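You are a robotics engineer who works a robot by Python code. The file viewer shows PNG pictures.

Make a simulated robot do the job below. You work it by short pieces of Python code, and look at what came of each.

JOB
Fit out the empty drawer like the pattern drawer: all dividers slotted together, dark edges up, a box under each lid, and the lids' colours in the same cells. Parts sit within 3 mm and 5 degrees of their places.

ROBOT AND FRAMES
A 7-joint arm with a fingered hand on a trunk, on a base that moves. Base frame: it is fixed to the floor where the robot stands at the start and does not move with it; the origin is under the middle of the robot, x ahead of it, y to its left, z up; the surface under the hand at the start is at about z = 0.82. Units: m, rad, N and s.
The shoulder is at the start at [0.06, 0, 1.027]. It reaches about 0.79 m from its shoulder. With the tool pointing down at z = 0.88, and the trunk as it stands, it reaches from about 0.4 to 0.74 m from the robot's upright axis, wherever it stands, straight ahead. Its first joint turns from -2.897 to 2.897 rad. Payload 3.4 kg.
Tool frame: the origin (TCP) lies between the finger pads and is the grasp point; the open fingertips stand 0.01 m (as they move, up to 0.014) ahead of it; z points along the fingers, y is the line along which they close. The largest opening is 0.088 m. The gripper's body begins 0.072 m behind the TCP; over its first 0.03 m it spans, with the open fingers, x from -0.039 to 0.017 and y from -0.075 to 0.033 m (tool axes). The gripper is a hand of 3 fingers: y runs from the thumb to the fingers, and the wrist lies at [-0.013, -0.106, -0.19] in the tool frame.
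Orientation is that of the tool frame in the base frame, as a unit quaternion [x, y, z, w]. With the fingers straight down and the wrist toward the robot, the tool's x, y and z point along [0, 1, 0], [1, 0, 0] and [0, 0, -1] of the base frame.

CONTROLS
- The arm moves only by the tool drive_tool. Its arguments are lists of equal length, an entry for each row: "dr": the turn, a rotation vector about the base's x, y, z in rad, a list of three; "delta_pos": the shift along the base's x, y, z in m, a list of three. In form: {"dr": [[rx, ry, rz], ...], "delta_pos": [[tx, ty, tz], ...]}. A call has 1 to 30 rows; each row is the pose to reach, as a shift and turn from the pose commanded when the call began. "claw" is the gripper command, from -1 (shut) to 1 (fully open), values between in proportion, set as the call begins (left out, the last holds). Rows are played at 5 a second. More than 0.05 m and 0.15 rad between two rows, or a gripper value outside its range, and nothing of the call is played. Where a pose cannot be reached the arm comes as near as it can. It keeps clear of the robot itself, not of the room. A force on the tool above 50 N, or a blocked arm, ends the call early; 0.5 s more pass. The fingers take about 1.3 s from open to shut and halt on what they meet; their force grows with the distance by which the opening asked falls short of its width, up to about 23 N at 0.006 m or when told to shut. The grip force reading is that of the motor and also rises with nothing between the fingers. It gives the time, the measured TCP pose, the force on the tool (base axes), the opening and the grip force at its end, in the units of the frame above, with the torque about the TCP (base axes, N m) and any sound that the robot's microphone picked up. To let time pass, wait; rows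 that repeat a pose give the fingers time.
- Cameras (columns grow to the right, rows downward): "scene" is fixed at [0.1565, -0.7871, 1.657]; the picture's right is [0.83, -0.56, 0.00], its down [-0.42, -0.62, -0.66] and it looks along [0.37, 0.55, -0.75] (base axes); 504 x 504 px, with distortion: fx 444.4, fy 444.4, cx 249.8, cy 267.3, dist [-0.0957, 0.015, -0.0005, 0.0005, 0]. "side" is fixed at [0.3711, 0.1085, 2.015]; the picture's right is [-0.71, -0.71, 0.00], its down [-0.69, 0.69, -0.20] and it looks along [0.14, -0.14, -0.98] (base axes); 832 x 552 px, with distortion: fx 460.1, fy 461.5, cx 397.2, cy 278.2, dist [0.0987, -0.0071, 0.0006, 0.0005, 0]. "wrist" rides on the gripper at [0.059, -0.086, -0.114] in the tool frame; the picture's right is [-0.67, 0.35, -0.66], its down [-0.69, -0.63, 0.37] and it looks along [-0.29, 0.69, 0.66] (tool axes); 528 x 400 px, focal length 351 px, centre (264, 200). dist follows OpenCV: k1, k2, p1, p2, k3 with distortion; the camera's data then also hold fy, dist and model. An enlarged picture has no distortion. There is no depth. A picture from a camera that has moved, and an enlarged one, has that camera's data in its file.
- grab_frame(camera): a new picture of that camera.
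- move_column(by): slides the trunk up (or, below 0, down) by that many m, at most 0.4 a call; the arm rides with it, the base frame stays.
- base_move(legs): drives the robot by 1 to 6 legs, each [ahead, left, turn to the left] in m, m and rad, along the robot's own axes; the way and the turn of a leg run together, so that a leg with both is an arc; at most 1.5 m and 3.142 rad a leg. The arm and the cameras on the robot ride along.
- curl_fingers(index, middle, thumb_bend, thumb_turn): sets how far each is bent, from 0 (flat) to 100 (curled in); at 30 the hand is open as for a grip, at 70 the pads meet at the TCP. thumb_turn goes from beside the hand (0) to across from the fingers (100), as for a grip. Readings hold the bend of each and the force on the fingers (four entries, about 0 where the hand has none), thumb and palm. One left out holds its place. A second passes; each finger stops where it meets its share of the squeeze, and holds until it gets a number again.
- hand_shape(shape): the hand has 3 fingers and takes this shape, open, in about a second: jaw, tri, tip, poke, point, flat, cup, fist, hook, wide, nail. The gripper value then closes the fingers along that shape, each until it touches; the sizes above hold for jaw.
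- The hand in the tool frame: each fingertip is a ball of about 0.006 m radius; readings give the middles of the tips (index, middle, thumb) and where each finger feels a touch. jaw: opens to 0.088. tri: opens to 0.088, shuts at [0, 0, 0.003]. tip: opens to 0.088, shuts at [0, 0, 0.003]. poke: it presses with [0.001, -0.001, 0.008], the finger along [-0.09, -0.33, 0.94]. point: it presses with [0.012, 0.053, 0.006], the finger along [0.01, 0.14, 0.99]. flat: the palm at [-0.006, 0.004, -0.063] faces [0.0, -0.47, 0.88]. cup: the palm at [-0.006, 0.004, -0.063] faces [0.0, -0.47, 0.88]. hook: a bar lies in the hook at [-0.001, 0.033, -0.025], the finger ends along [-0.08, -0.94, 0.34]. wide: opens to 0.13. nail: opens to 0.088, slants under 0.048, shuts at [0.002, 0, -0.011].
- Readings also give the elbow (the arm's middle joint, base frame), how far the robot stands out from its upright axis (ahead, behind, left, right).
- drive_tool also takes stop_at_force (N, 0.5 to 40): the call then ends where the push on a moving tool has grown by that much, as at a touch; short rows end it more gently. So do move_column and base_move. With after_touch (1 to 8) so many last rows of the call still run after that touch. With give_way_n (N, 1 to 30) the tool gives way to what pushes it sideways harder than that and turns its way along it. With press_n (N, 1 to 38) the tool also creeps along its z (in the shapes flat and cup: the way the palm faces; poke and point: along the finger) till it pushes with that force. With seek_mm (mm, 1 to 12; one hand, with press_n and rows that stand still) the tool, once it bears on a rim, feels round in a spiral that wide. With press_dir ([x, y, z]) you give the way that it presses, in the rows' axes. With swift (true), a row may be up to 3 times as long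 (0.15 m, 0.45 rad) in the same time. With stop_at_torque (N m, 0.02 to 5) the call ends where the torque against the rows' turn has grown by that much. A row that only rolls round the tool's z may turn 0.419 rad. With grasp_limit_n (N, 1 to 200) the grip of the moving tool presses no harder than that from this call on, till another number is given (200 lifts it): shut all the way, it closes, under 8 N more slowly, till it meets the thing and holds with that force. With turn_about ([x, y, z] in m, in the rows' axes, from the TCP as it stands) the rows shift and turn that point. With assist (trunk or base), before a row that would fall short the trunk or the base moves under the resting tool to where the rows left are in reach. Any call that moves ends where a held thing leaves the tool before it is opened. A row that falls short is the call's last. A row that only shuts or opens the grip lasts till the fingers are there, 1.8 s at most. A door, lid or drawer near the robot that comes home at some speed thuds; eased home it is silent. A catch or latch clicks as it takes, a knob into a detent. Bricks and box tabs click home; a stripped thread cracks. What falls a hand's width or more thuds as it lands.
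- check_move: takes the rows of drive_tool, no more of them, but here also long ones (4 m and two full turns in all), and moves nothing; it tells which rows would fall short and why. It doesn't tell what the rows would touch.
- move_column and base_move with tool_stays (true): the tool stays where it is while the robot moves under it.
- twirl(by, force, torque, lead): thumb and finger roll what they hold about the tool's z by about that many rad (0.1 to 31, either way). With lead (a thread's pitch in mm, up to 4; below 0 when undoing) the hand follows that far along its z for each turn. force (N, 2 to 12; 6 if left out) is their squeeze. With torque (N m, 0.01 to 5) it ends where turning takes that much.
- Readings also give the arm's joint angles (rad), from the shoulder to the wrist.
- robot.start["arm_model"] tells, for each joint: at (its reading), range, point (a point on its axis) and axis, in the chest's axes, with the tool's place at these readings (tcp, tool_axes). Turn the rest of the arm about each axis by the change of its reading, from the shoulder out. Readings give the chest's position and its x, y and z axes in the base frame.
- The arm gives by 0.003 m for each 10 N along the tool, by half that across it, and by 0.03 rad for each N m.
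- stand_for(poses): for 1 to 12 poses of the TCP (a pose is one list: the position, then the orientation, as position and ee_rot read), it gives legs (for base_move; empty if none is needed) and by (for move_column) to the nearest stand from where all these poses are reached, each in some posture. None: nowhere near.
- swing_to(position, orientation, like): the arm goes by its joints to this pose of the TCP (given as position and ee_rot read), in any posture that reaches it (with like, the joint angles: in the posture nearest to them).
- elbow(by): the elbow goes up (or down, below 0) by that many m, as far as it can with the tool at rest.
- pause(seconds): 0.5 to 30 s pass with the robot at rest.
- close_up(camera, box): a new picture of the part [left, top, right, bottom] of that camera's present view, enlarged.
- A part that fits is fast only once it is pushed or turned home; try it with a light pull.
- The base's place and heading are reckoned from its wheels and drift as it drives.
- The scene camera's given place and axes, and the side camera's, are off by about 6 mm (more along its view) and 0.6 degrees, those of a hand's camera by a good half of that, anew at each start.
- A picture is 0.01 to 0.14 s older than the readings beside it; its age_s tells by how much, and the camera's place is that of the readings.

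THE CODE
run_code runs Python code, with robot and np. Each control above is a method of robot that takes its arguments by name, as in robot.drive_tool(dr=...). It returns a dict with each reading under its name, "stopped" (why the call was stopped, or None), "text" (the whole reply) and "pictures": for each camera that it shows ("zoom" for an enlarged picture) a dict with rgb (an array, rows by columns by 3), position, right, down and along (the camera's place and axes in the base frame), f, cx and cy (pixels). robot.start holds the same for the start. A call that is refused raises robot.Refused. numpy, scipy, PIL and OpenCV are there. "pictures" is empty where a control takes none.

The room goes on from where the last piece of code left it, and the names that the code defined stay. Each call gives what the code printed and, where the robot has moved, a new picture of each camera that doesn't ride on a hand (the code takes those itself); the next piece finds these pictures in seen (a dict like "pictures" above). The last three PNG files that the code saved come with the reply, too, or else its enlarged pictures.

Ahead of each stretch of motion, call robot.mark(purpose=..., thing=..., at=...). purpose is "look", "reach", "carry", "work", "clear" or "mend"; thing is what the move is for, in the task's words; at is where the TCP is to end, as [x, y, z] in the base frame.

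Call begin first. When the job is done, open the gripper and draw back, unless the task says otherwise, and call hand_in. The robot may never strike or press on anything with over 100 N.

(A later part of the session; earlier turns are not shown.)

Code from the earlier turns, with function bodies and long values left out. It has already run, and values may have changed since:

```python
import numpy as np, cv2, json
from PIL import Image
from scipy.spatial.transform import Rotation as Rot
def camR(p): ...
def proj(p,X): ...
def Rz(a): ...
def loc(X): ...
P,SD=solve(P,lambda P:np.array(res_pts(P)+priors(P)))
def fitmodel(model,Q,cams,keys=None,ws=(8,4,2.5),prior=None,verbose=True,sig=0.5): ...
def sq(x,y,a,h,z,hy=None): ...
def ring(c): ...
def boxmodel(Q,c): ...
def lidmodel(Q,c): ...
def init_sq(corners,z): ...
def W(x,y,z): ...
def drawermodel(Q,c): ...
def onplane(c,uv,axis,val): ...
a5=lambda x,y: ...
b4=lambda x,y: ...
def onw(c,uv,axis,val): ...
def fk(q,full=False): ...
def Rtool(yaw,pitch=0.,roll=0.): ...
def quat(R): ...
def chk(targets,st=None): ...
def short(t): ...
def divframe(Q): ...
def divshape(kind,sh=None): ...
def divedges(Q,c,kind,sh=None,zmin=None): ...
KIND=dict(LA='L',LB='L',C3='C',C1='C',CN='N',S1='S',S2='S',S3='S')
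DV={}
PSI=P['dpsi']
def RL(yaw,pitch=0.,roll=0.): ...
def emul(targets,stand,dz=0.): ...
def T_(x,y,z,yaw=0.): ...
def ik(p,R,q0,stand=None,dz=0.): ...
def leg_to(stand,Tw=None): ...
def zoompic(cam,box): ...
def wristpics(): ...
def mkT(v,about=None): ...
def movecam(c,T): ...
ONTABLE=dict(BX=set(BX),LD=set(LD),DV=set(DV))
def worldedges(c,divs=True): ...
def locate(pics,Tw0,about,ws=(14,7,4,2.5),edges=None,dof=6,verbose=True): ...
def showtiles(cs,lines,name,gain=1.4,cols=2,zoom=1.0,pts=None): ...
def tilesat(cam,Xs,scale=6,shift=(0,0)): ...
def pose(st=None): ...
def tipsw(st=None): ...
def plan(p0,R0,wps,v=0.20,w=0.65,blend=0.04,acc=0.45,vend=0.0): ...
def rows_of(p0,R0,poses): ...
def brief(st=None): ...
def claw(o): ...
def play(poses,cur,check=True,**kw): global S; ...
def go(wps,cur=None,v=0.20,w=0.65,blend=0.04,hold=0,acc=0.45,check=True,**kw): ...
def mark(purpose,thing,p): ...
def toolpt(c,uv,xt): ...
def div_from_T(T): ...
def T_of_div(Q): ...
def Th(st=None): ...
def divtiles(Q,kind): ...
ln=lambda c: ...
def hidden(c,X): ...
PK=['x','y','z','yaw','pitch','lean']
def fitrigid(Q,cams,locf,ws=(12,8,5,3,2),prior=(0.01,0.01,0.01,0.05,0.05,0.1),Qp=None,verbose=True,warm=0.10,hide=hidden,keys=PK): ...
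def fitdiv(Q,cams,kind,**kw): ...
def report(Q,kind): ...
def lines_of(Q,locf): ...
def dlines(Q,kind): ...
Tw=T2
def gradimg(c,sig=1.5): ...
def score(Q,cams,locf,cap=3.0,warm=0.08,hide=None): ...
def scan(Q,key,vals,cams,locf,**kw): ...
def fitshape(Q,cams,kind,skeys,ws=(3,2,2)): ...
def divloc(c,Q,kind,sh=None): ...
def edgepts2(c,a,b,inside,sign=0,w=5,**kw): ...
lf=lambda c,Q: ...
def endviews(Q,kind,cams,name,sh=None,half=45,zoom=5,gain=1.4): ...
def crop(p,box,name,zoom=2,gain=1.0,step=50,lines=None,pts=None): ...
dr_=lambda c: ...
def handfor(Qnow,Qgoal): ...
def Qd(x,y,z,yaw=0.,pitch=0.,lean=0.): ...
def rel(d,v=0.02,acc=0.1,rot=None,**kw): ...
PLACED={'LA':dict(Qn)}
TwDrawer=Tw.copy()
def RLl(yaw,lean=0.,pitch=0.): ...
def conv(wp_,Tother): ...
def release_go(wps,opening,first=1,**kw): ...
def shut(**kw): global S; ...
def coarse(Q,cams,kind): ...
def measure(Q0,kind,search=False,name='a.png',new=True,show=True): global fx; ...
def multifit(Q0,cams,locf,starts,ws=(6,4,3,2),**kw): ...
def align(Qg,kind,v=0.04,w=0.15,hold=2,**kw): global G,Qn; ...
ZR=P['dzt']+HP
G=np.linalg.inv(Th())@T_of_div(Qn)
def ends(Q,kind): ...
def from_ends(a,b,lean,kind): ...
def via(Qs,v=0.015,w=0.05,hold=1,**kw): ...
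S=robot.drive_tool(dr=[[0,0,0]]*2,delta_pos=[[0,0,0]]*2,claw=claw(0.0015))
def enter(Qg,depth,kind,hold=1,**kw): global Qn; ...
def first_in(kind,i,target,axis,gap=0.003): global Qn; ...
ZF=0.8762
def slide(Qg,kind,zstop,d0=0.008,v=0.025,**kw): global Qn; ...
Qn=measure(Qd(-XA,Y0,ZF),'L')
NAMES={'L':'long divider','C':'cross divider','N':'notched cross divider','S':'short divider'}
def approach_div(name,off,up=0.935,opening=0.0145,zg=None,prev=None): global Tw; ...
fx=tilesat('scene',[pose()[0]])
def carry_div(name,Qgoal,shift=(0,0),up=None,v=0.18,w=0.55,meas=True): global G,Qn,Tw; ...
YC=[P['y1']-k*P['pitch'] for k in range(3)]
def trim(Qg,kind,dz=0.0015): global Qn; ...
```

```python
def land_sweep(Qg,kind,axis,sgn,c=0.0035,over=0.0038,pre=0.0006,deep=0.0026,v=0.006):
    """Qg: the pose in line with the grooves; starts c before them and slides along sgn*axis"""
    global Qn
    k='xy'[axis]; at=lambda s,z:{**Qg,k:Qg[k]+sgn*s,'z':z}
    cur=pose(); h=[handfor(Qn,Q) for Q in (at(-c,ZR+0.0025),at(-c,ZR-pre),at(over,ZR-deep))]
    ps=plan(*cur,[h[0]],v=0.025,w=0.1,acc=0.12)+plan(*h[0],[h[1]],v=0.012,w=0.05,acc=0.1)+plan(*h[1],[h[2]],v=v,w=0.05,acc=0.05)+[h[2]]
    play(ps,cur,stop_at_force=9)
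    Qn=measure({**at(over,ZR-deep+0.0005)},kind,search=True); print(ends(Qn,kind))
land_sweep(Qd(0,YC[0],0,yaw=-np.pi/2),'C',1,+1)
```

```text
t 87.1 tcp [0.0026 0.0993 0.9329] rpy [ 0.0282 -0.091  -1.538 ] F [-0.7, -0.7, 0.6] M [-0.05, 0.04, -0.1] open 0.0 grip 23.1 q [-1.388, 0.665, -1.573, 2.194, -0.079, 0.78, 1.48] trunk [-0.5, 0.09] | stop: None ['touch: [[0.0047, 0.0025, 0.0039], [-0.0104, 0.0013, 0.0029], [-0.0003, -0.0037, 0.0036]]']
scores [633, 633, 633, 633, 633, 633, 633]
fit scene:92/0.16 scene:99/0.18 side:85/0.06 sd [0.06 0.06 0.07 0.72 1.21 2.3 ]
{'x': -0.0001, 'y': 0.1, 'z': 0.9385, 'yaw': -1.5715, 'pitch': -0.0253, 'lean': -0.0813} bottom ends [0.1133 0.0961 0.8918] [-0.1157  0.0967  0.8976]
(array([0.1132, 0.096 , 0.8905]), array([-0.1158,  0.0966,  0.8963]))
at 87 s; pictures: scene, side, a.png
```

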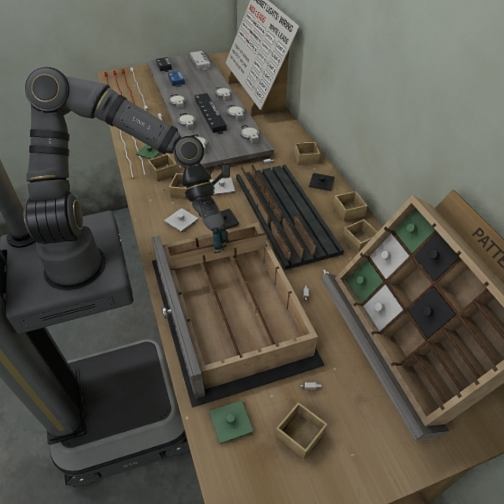

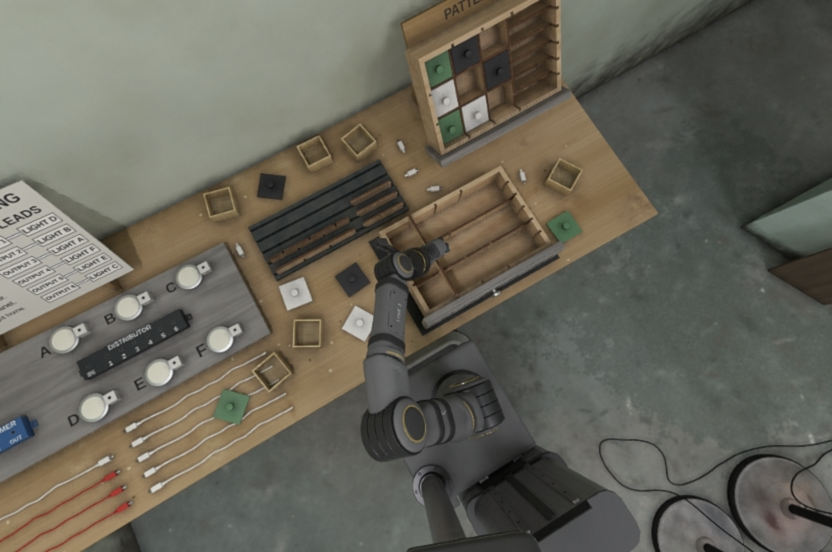

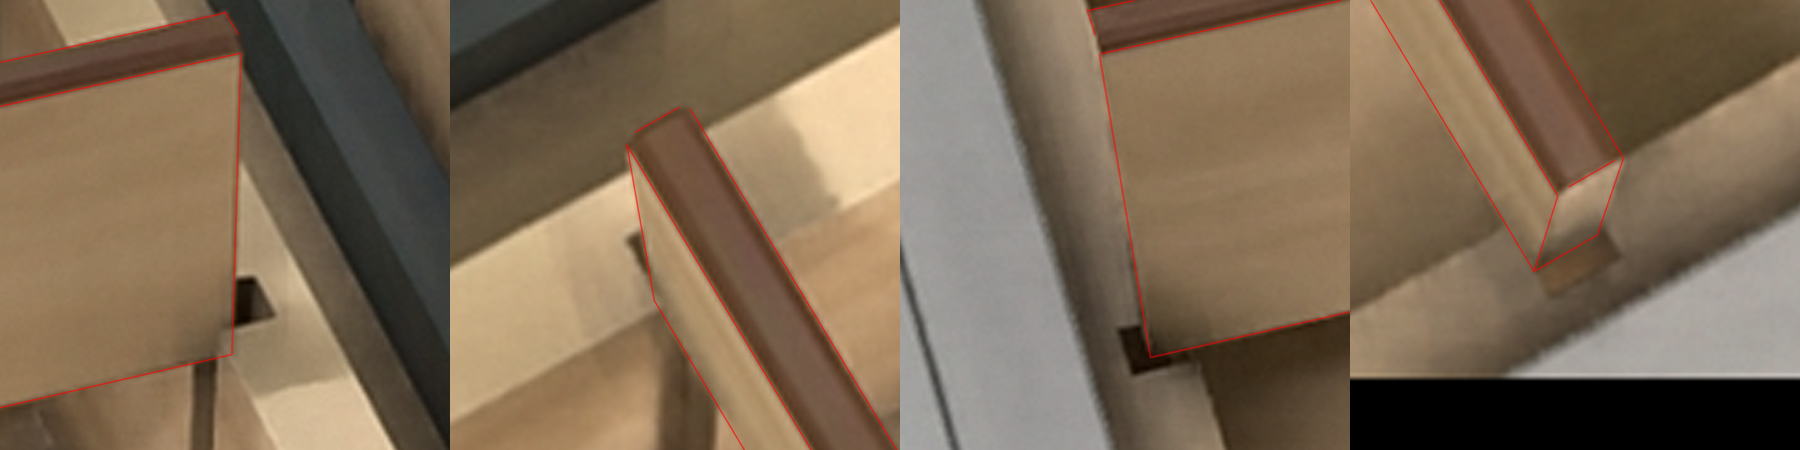

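```python
def settle(Qg,kind,axis,dz=0.005,v=0.006,lean_share=0.0):
    """bring the pinch back into line, without turning the hand, and sink"""
    global Qn
    p,R=pose(); o,Rd=divframe(Qn); pin=loc(o+Rd@[0,0,-0.011]); d=np.zeros(3)
    d[axis]=Qg['xy'[axis]]-pin[axis]; d[1-axis]=Qg['xy'[1-axis]]-pin[1-axis]; d[2]=-dz
    R2=Rot.from_rotvec(-0.5*Qn['pitch']*Rd[:,0]-lean_share*Qn['lean']*Rd[:,1]).as_matrix()@R
    go([(p+Rz(PSI)@d,R2)],v=v,w=0.08,acc=0.06,hold=1,stop_at_force=5)
    Qn=measure({**Qg,'z':Qn['z']-dz},kind,search=True); print(ends(Qn,kind))
settle(Qd(0,YC[0],0,yaw=-np.pi/2),'C',1)
```

```text
t 88.6 tcp [0.001  0.0963 0.928 ] rpy [ 0.0366 -0.094  -1.5364] F [0.1, -0.1, -1.1] M [0.01, -0.03, 0.01] open 0.0 grip 23.1 q [-1.377, 0.672, -1.562, 2.206, -0.075, 0.754, 1.487] trunk [-0.5, 0.09] | stop: None ['touch: [[0.0058, 0.0013, 0.0036], [-0.0099, 0.0006, 0.0037], [-0.0003, -0.0033, 0.0033]]']
scores [618, 618, 618, 618, 618, 618, 618]
fit scene:100/0.12 scene:91/0.13 side:85/0.10 sd [0.06 0.06 0.08 0.75 1.36 2.35]
{'x': -0.0, 'y': 0.0978, 'z': 0.9342, 'yaw': -1.5701, 'pitch': -0.0063, 'lean': -0.0426} bottom ends [0.1143 0.0959 0.8895] [-0.1148  0.0958  0.8909]
(array([0.1142, 0.0959, 0.8882]), array([-0.1148,  0.0958,  0.8896]))
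at 89 s; pictures: scene, side, a.png
```

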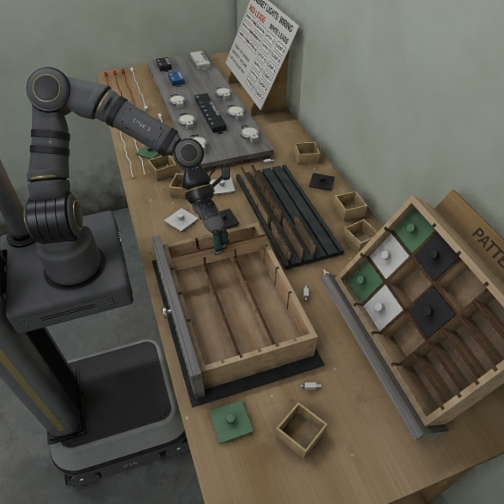

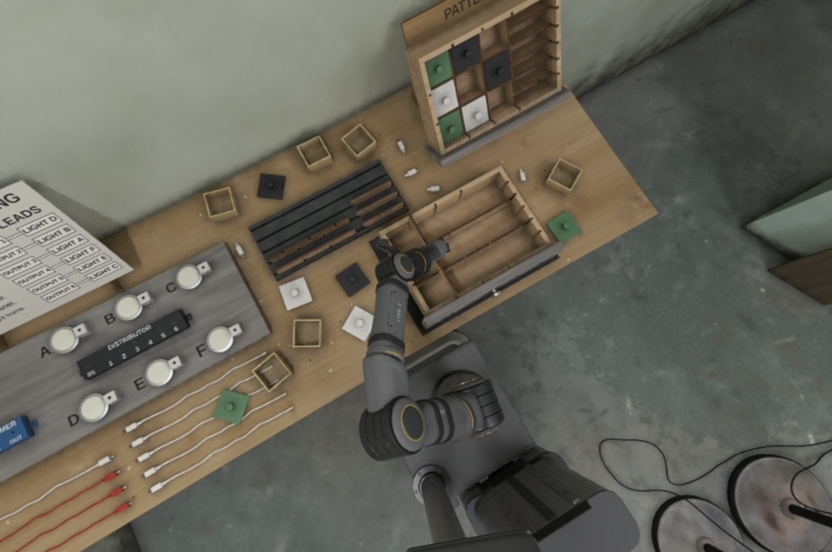

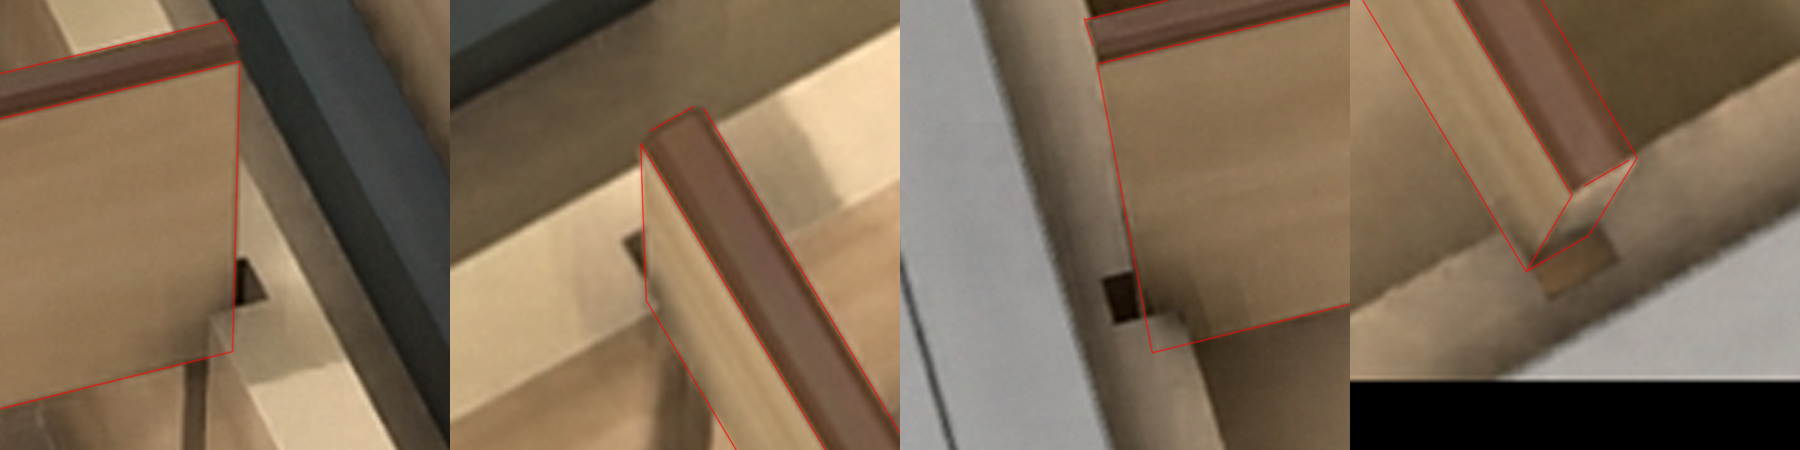

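```python
def slide(Qg,kind,zstop,d0=0.008,v=0.025,force=3.5,**kw):
    global Qn
    z0=pose()[0][2]; zq=Qn['z']
    a=handfor(Qn,{**Qg,'z':Qn['z']-d0}); b=handfor(Qn,{**Qg,'z':zstop})
    go([a,b],v=v,w=0.12,acc=0.15,blend=0.004,hold=1,stop_at_force=force,**kw)
    Qn=measure({**Qg,'z':zq+pose()[0][2]-z0},kind); print(ends(Qn,kind))
XC=0.00015
slide(Qd(XC,YC[0],0,yaw=-np.pi/2),'C',ZF-0.002)
```

```text
t 91.2 tcp [0.0035 0.0955 0.8918] rpy [ 0.0524 -0.0558 -1.5403] F [2.3, -2.6, -0.6] M [-0.01, -0.01, -0.01] open 0.0 grip 22.9 q [-1.265, 0.686, -1.431, 2.239, -0.019, 0.644, 1.504] trunk [-0.5, 0.09] | stop: stopped in row 11: the force on the tool changed by as much as was asked; the commanded pose now lies on the row's line, as far along as the tool got ['touch: [[0.0056, 0.0021, 0.0038], [-0.0098, 0.0012, 0.0034], [0.0001, -0.0054, 0.0031]]', "stopped in row 11: the force on the tool changed by as much as was asked; the commanded pose now lies on the row's line, as far along as the tool got"]
scores [503, 498, 498, 415, 415, 415, 414]
fit scene:73/0.28 scene:60/0.14 side:73/0.11 sd [0.13 0.06 0.09 0.82 1.49 2.51]
{'x': 0.0024, 'y': 0.0964, 'z': 0.8965, 'yaw': -1.5698, 'pitch': -0.0521, 'lean': -0.0076} bottom ends [0.1145 0.0962 0.8466] [-0.1143  0.096   0.8585]
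(array([0.1144, 0.0962, 0.8453]), array([-0.1144,  0.096 ,  0.8572]))
at 91 s; pictures: scene, side, a.png
```

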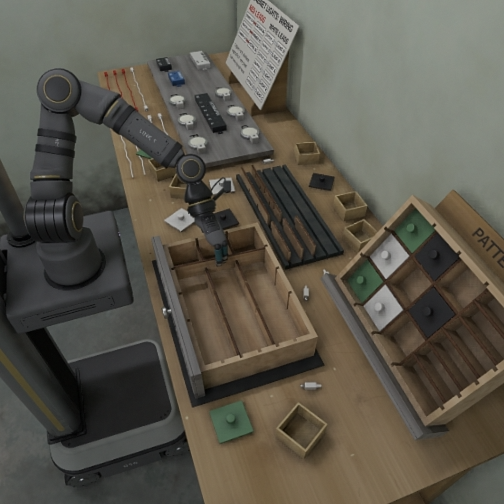

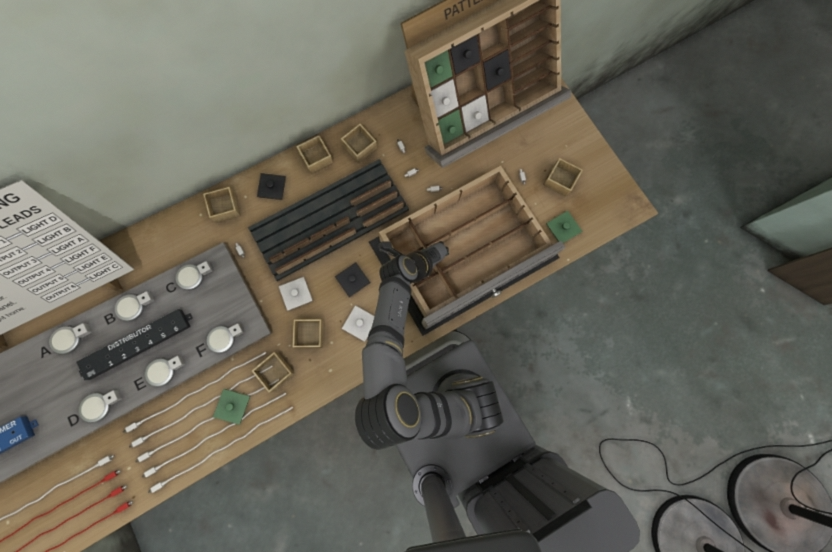

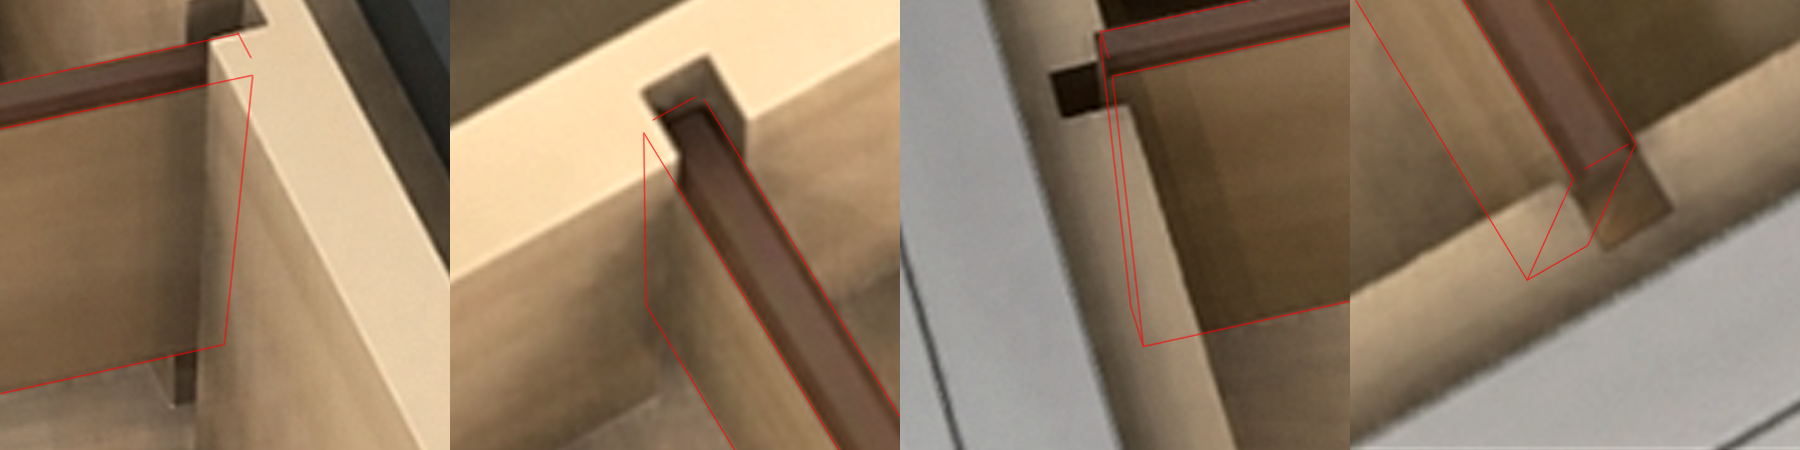

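```python
lf=lambda c,Q:divloc(c,Q,'C')
Qn=multifit(Qn,fx,lf,[dict(x=a) for a in (-0.002,-0.001,0,0.001)],ws=(3,2,2)); report(Qn,'C')
def crossviews(Q,kind,y,name,extra=None):
    cs=tilesat('scene',[W(0,y,0.865)])+tilesat('side',[W(0,y,0.87)]); ims=[]
    for c in cs:
        u,v=proj(c,W(0,y,0.865)); ls=dlines(Q,kind)(c)+(extra(c) if extra else [])
        crop(c,(u-150,v-100,u+150,v+100),name,zoom=4,gain=1.7,step=0,lines=ls); ims.append(np.array(Image.open(name)))
    Image.fromarray(np.vstack(ims)).save(name)
crossviews(Qn,'C',YC[0],'b.png')
```

```text
scores [503, 503, 503, 491]
{'x': 0.0024, 'y': 0.0964, 'z': 0.8965, 'yaw': -1.5698, 'pitch': -0.052, 'lean': -0.0075} bottom ends [0.1145 0.0962 0.8466] [-0.1143  0.096   0.8585]
Traceback (most recent call last):
  File "code63", line 10, in <module>
    crossviews(Qn,'C',YC[0],'b.png')
    ~~~~~~~~~~^^^^^^^^^^^^^^^^^^^^^^
  File "code63", line 9, in crossviews
    Image.fromarray(np.vstack(ims)).save(name)
                    ~~~~~~~~~^^^^^
ValueError: all the input array dimensions except for the concatenation axis must match exactly, but along dimension 1, the array at index 0 has size 1200 and the array at index 1 has size 1199
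at 91 s; pictures: b.png
```

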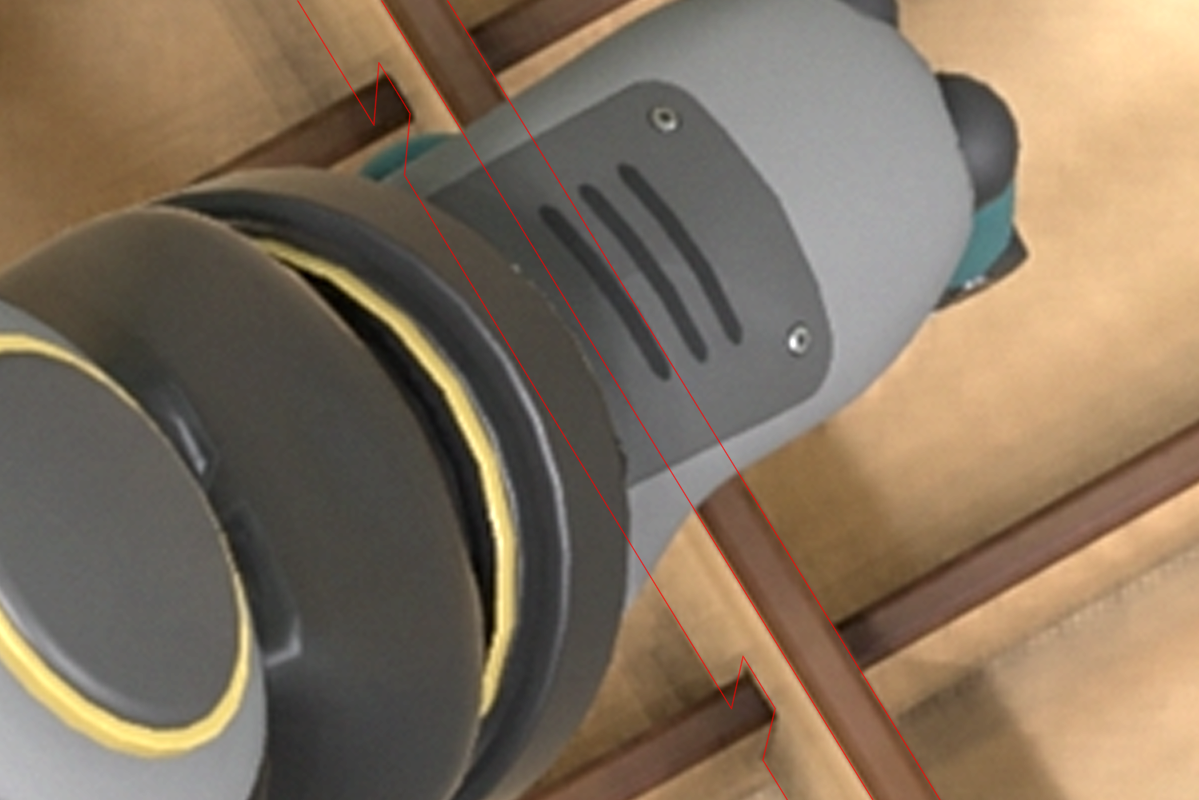

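```python
c=tilesat('scene',[W(0,YC[0],0.865)])[0]; u,v=proj(c,W(0,YC[0],0.865))
crop(c,(u-150,v-100,u+150,v+100),'a.png',zoom=5,gain=2.2,step=0)
crop(c,(u-150,v-100,u+150,v+100),'b.png',zoom=5,gain=2.2,step=0,lines=dlines(Qn,'C')(c))
z=zoompic('wrist',[60,80,330,290]); crop(z,(0,0,528,400),'c.png',zoom=2.5,gain=1.7,step=0)
print(S['text'])
```

```text
time_s: 91.2
position: [0.5032, -0.1616, 0.8915]
ee_rot: [0.992, -0.118, 0.027, 0.031]
contact_force: [2.3, -2.6, -0.6]
wrist_torque: [-0.01, -0.01, -0.01]
opening: 0.0
grasp_force: 22.9
shape: jaw
bend: [70.0, 70.0, 70.0, 100.0]
finger forces: [16.4, 7.1, 0.0, 0.0, 21.4, 0.0]
fingertips: [[0.0048, 0.0045, 0.0035], [-0.0101, 0.0049, 0.0022], [0.0, -0.0078, 0.0025]]
touch: [[0.0056, 0.0021, 0.0038], [-0.0098, 0.0012, 0.0034], [0.0001, -0.0054, 0.0031]]
joint angles: [-1.265, 0.686, -1.431, 2.239, -0.019, 0.644, 1.504]
elbow: [0.326, 0.1619, 1.225]
joints allow a turn about the tool's z of: [2.618, -1.047]
trunk travel left (down, up): [-0.5, 0.09]
robot x, y, heading: [0.1509, 0.0553, -0.268]
stands out: [0.464, 0.273, 0.266, 0.267]
chest position: [0.1496, 0.0535, 1.0271]
chest axes: [[0.9657, -0.2598, 0.0], [0.2598, 0.9657, -0.0005], [0.0001, 0.0005, 1.0]]
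stopped in row 11: the force on the tool changed by as much as was asked; the commanded pose now lies on the row's line, as far along as the tool got
at 91 s; pictures: a.png, b.png, c.png
```

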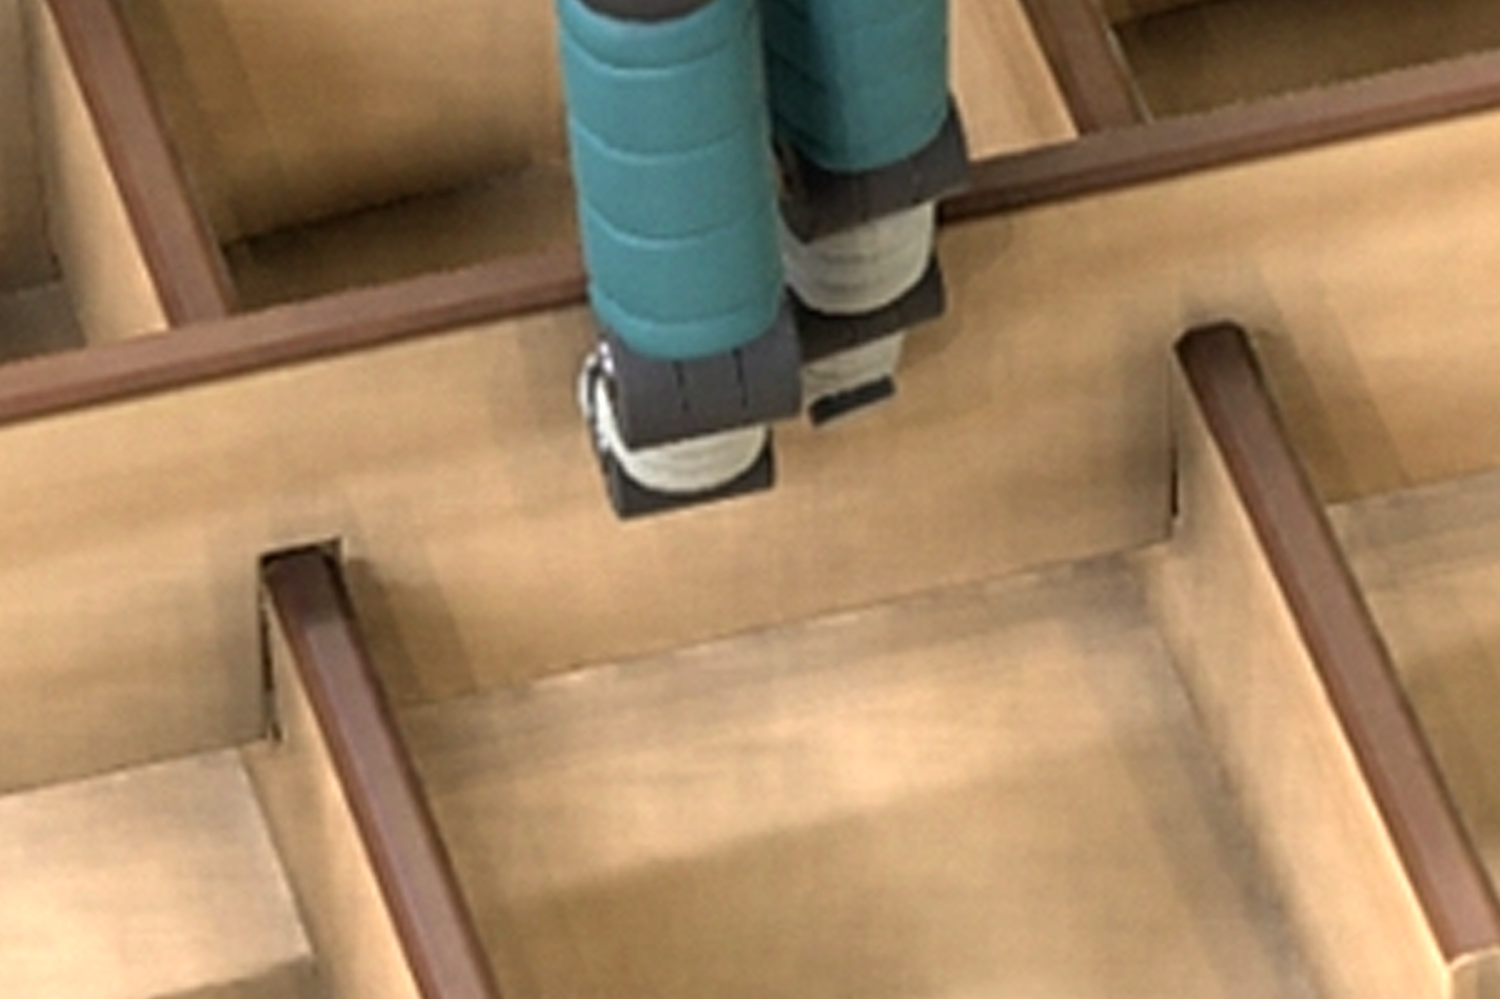

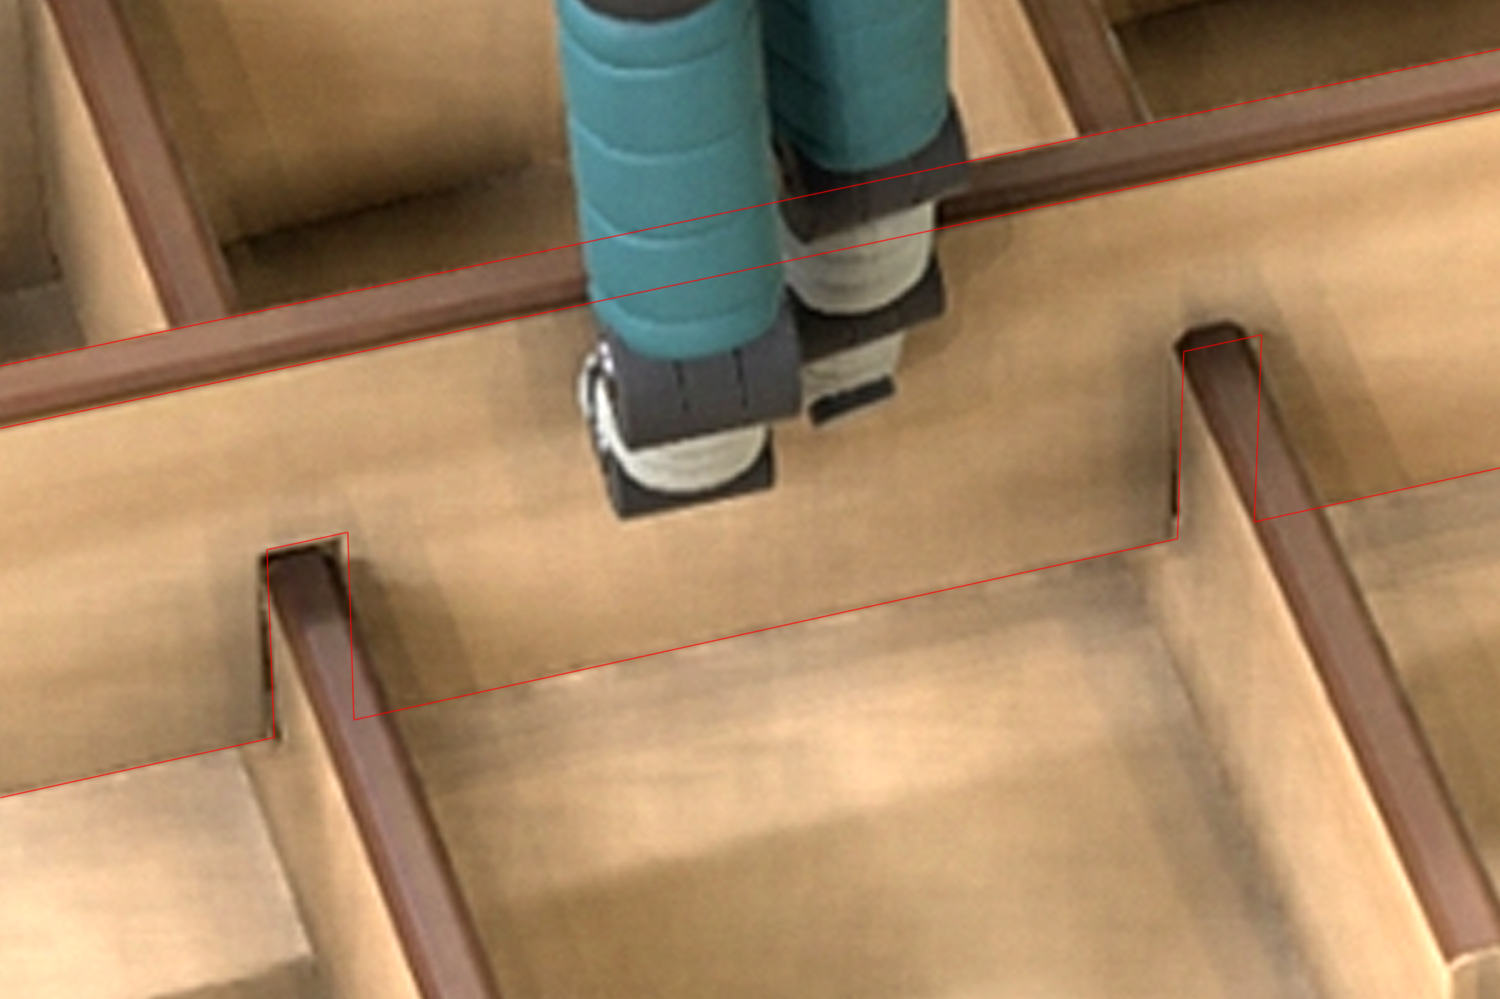

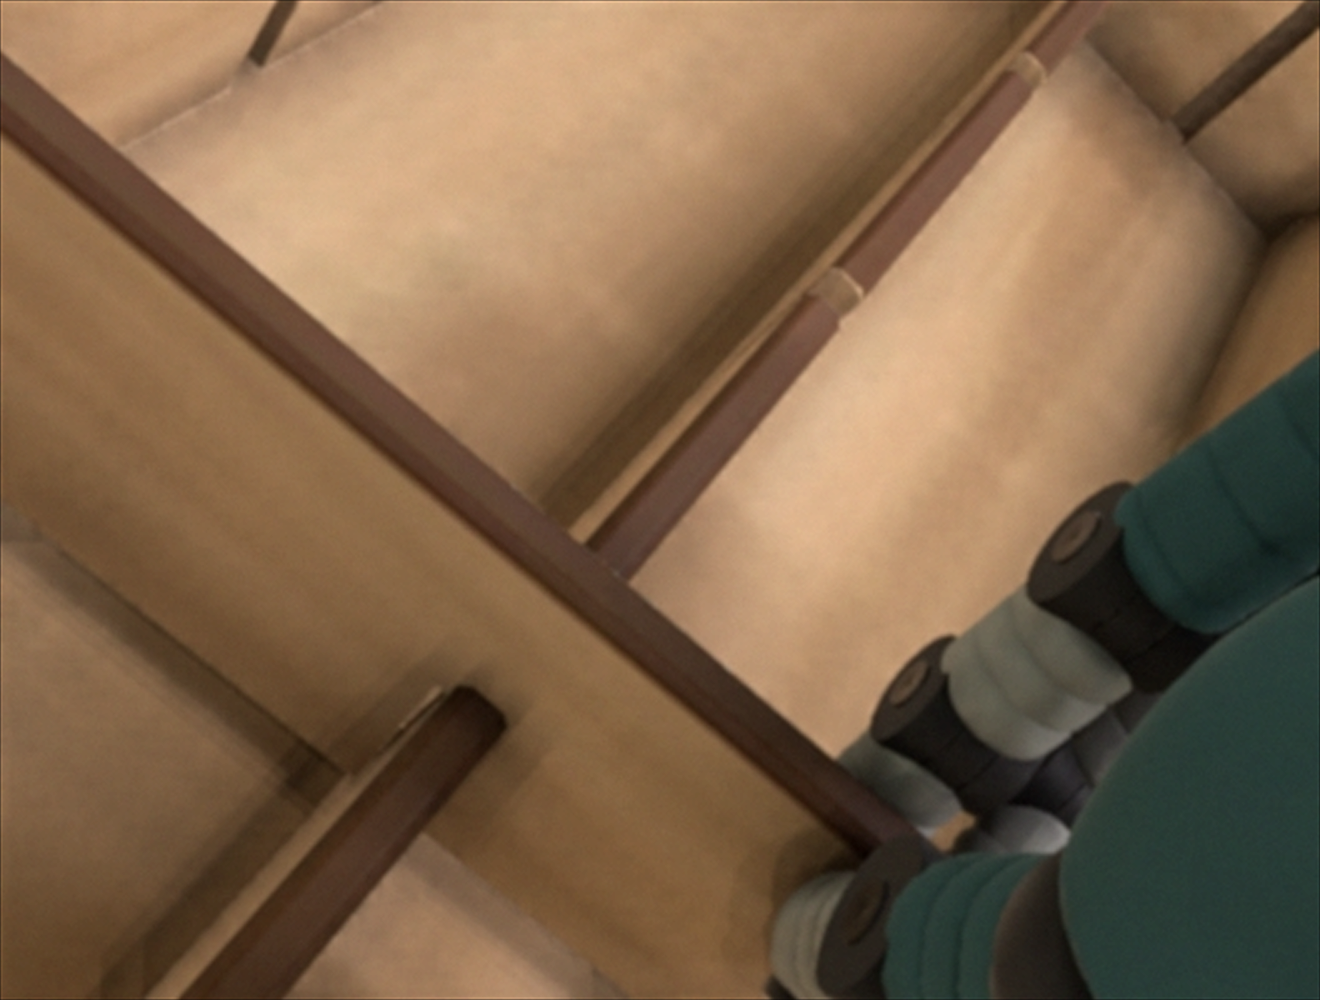

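```python
p,R=pose(); R2=Rot.from_rotvec(0.04*divframe(Qn)[1][:,0]).as_matrix()@R
cur=pose(); h1=(p+Rz(PSI)@[0.0007,-0.0007,0.0005],R2); h2=(h1[0]+[0,0,-0.008],R2)
play(plan(*cur,[h1],v=0.01,w=0.08,acc=0.1)+plan(*h1,[h2],v=0.012,acc=0.08)+[h2],cur,stop_at_force=5)
Qn=measure({**Qn,'x':0.0003,'pitch':-0.01,'z':Qn['z']+pose()[0][2]-p[2]},'C'); print(ends(Qn,'C'))
```

```text
t 93.5 tcp [0.0024 0.0952 0.8835] rpy [ 0.0883 -0.0537 -1.5373] F [0.3, 0.0, -1.0] M [0.04, 0.04, -0.01] open 0.0 grip 23.3 q [-1.264, 0.695, -1.421, 2.269, -0.003, 0.585, 1.524] trunk [-0.5, 0.09] | stop: None ['touch: [[0.0055, 0.0007, 0.0037], [-0.01, 0.0015, 0.0036], [-0.0011, -0.0049, 0.003]]']
scores [484, 484, 484, 484, 484, 484, 484]
fit scene:71/0.26 scene:58/0.13 side:63/0.08 sd [0.1  0.07 0.09 0.84 1.55 2.65]
{'x': 0.0014, 'y': 0.0962, 'z': 0.8892, 'yaw': -1.5685, 'pitch': -0.019, 'lean': -0.0049} bottom ends [0.1151 0.0962 0.843 ] [-0.114   0.0957  0.8474]
(array([0.1151, 0.0962, 0.8417]), array([-0.114 ,  0.0957,  0.8461]))
at 94 s; pictures: scene, side, a.png
```

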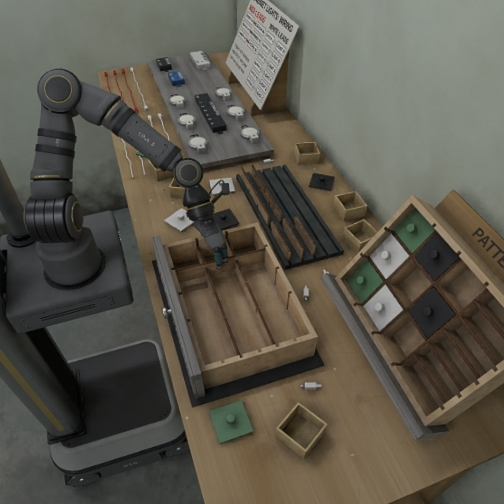

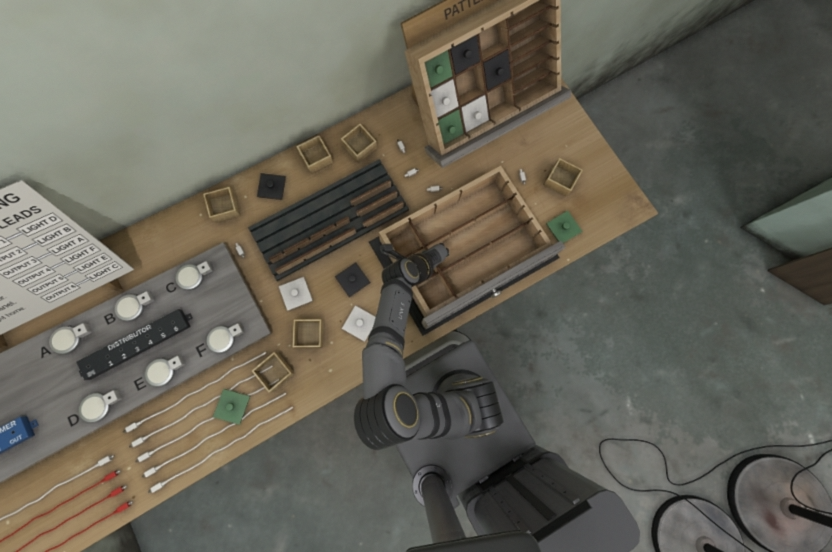

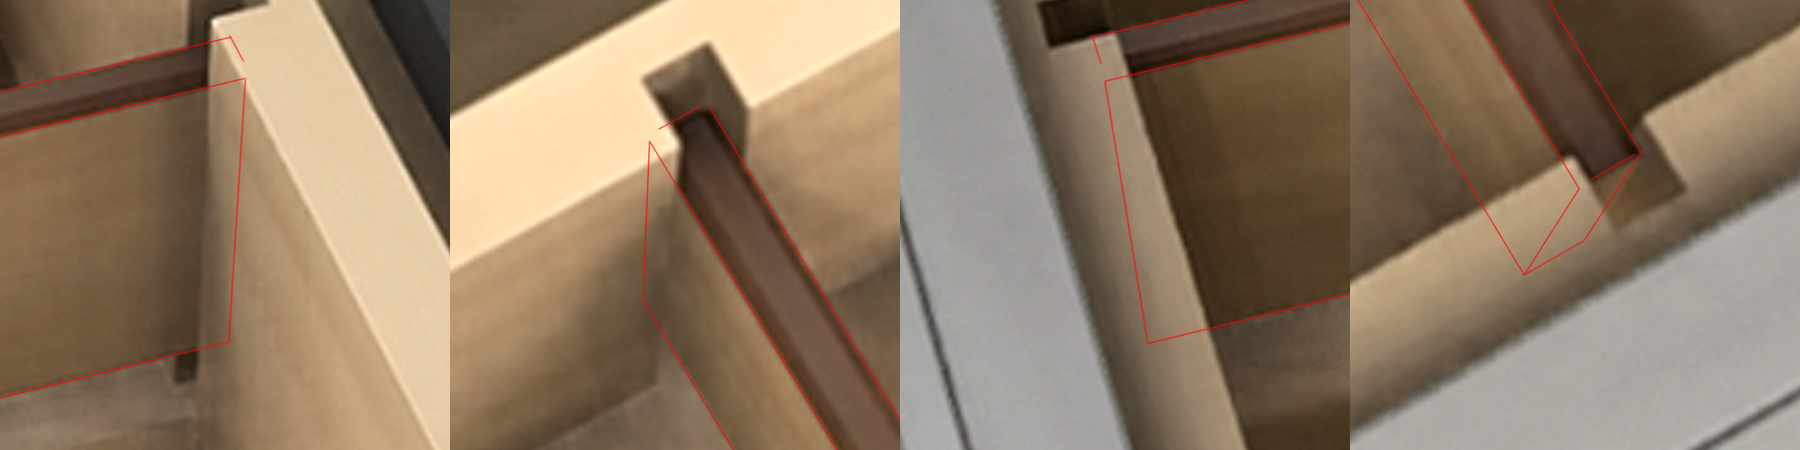

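```python
rel([-0.0005,0,-0.0155],v=0.02,acc=0.15,stop_at_force=5)
Qn=measure(Qd(0.0003,YC[0],ZF,yaw=-np.pi/2),'C'); print(ends(Qn,'C'))
```

```text
t 94.8 tcp [0.0017 0.0939 0.8711] rpy [ 0.0883 -0.0536 -1.5392] F [-1.1, 0.7, 4.3] M [0.02, -0.02, -0.06] open 0.0 grip 23.0 q [-1.223, 0.719, -1.365, 2.278, 0.017, 0.546, 1.536] trunk [-0.5, 0.09] | stop: None ['touch: [[0.0055, 0.0002, 0.0036], [-0.01, 0.0007, 0.0017], [-0.0015, -0.0045, 0.0031]]']
scores [475, 474, 474, 474, 474, 473, 473]
fit scene:70/0.41 scene:67/0.25 side:52/0.20 sd [0.17 0.08 0.11 1.07 1.86 3.27]
{'x': 0.0023, 'y': 0.0958, 'z': 0.8761, 'yaw': -1.5701, 'pitch': 0.0, 'lean': 0.006} bottom ends [0.1169 0.0961 0.8321] [-0.1122  0.096   0.8321]
(array([0.1169, 0.0961, 0.8308]), array([-0.1122,  0.096 ,  0.8308]))
at 95 s; pictures: scene, side, a.png
```

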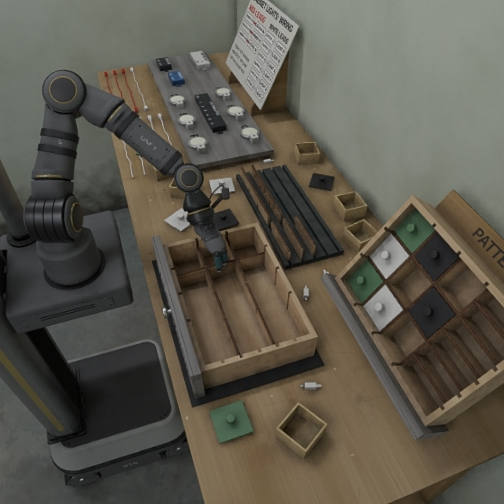

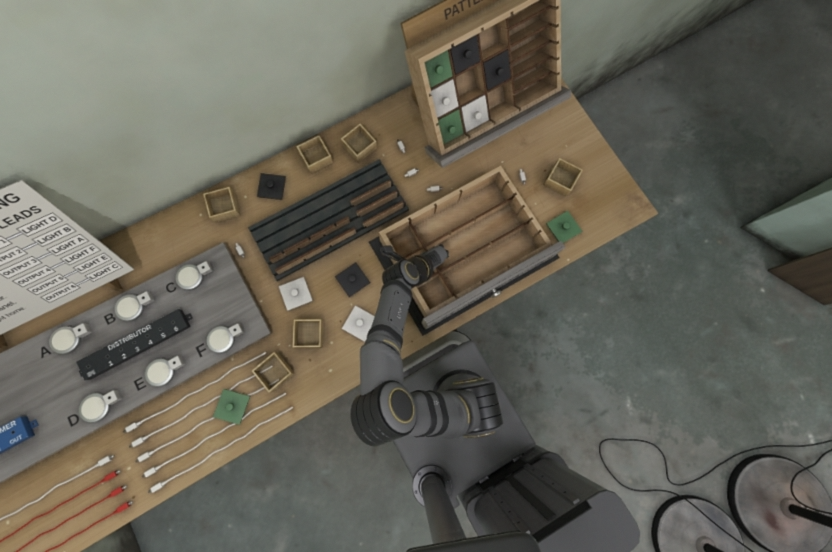

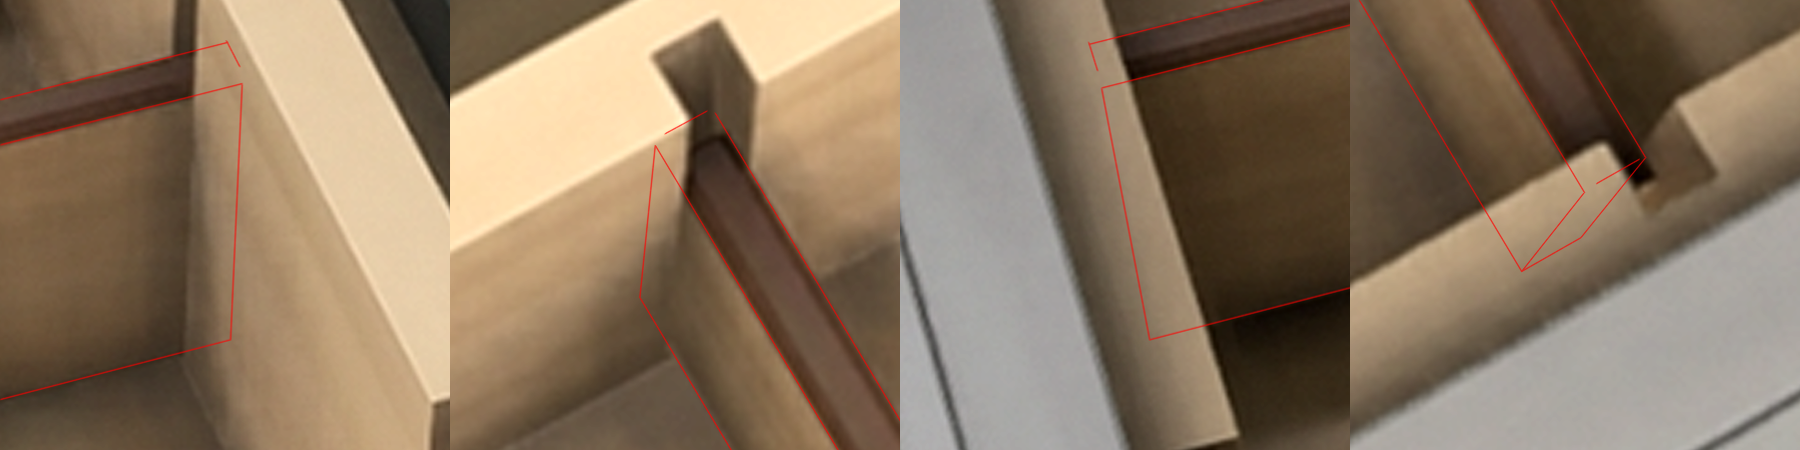

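```python
PLACED['C3']={**Qn,'x':0.0}
mark('clear','cross divider',pose()[0]+[0,0,0.06])
approach_div('CN',0.0175)
fx=tilesat('scene',[pose()[0]]); showtiles(fx,None,'b.png',pts=tipsw(),zoom=2,cols=1)
```

```text
t 101.3 tcp [0.2077 0.3599 0.858 ] rpy [ 0.0013 -0.071  -0.0013] F [0.1, -0.2, 0.3] M [-0.01, -0.01, 0.03] open 0.0155 grip 0.0 q [-0.627, 0.688, -0.415, 1.623, 0.009, 0.188, 0.389] trunk [-0.5, 0.09] | stop: None []
t 101.3 tcp [0.2074 0.3599 0.8572] rpy [ 0.0008 -0.0818 -0.0037] F [0.1, -0.2, 0.3] M [-0.01, -0.01, 0.03] open 0.0155 grip 0.0 q [-0.627, 0.688, -0.415, 1.623, 0.009, 0.188, 0.389] trunk [-0.5, 0.09] | stop: None []
at 101 s; pictures: scene, side, b.png
```

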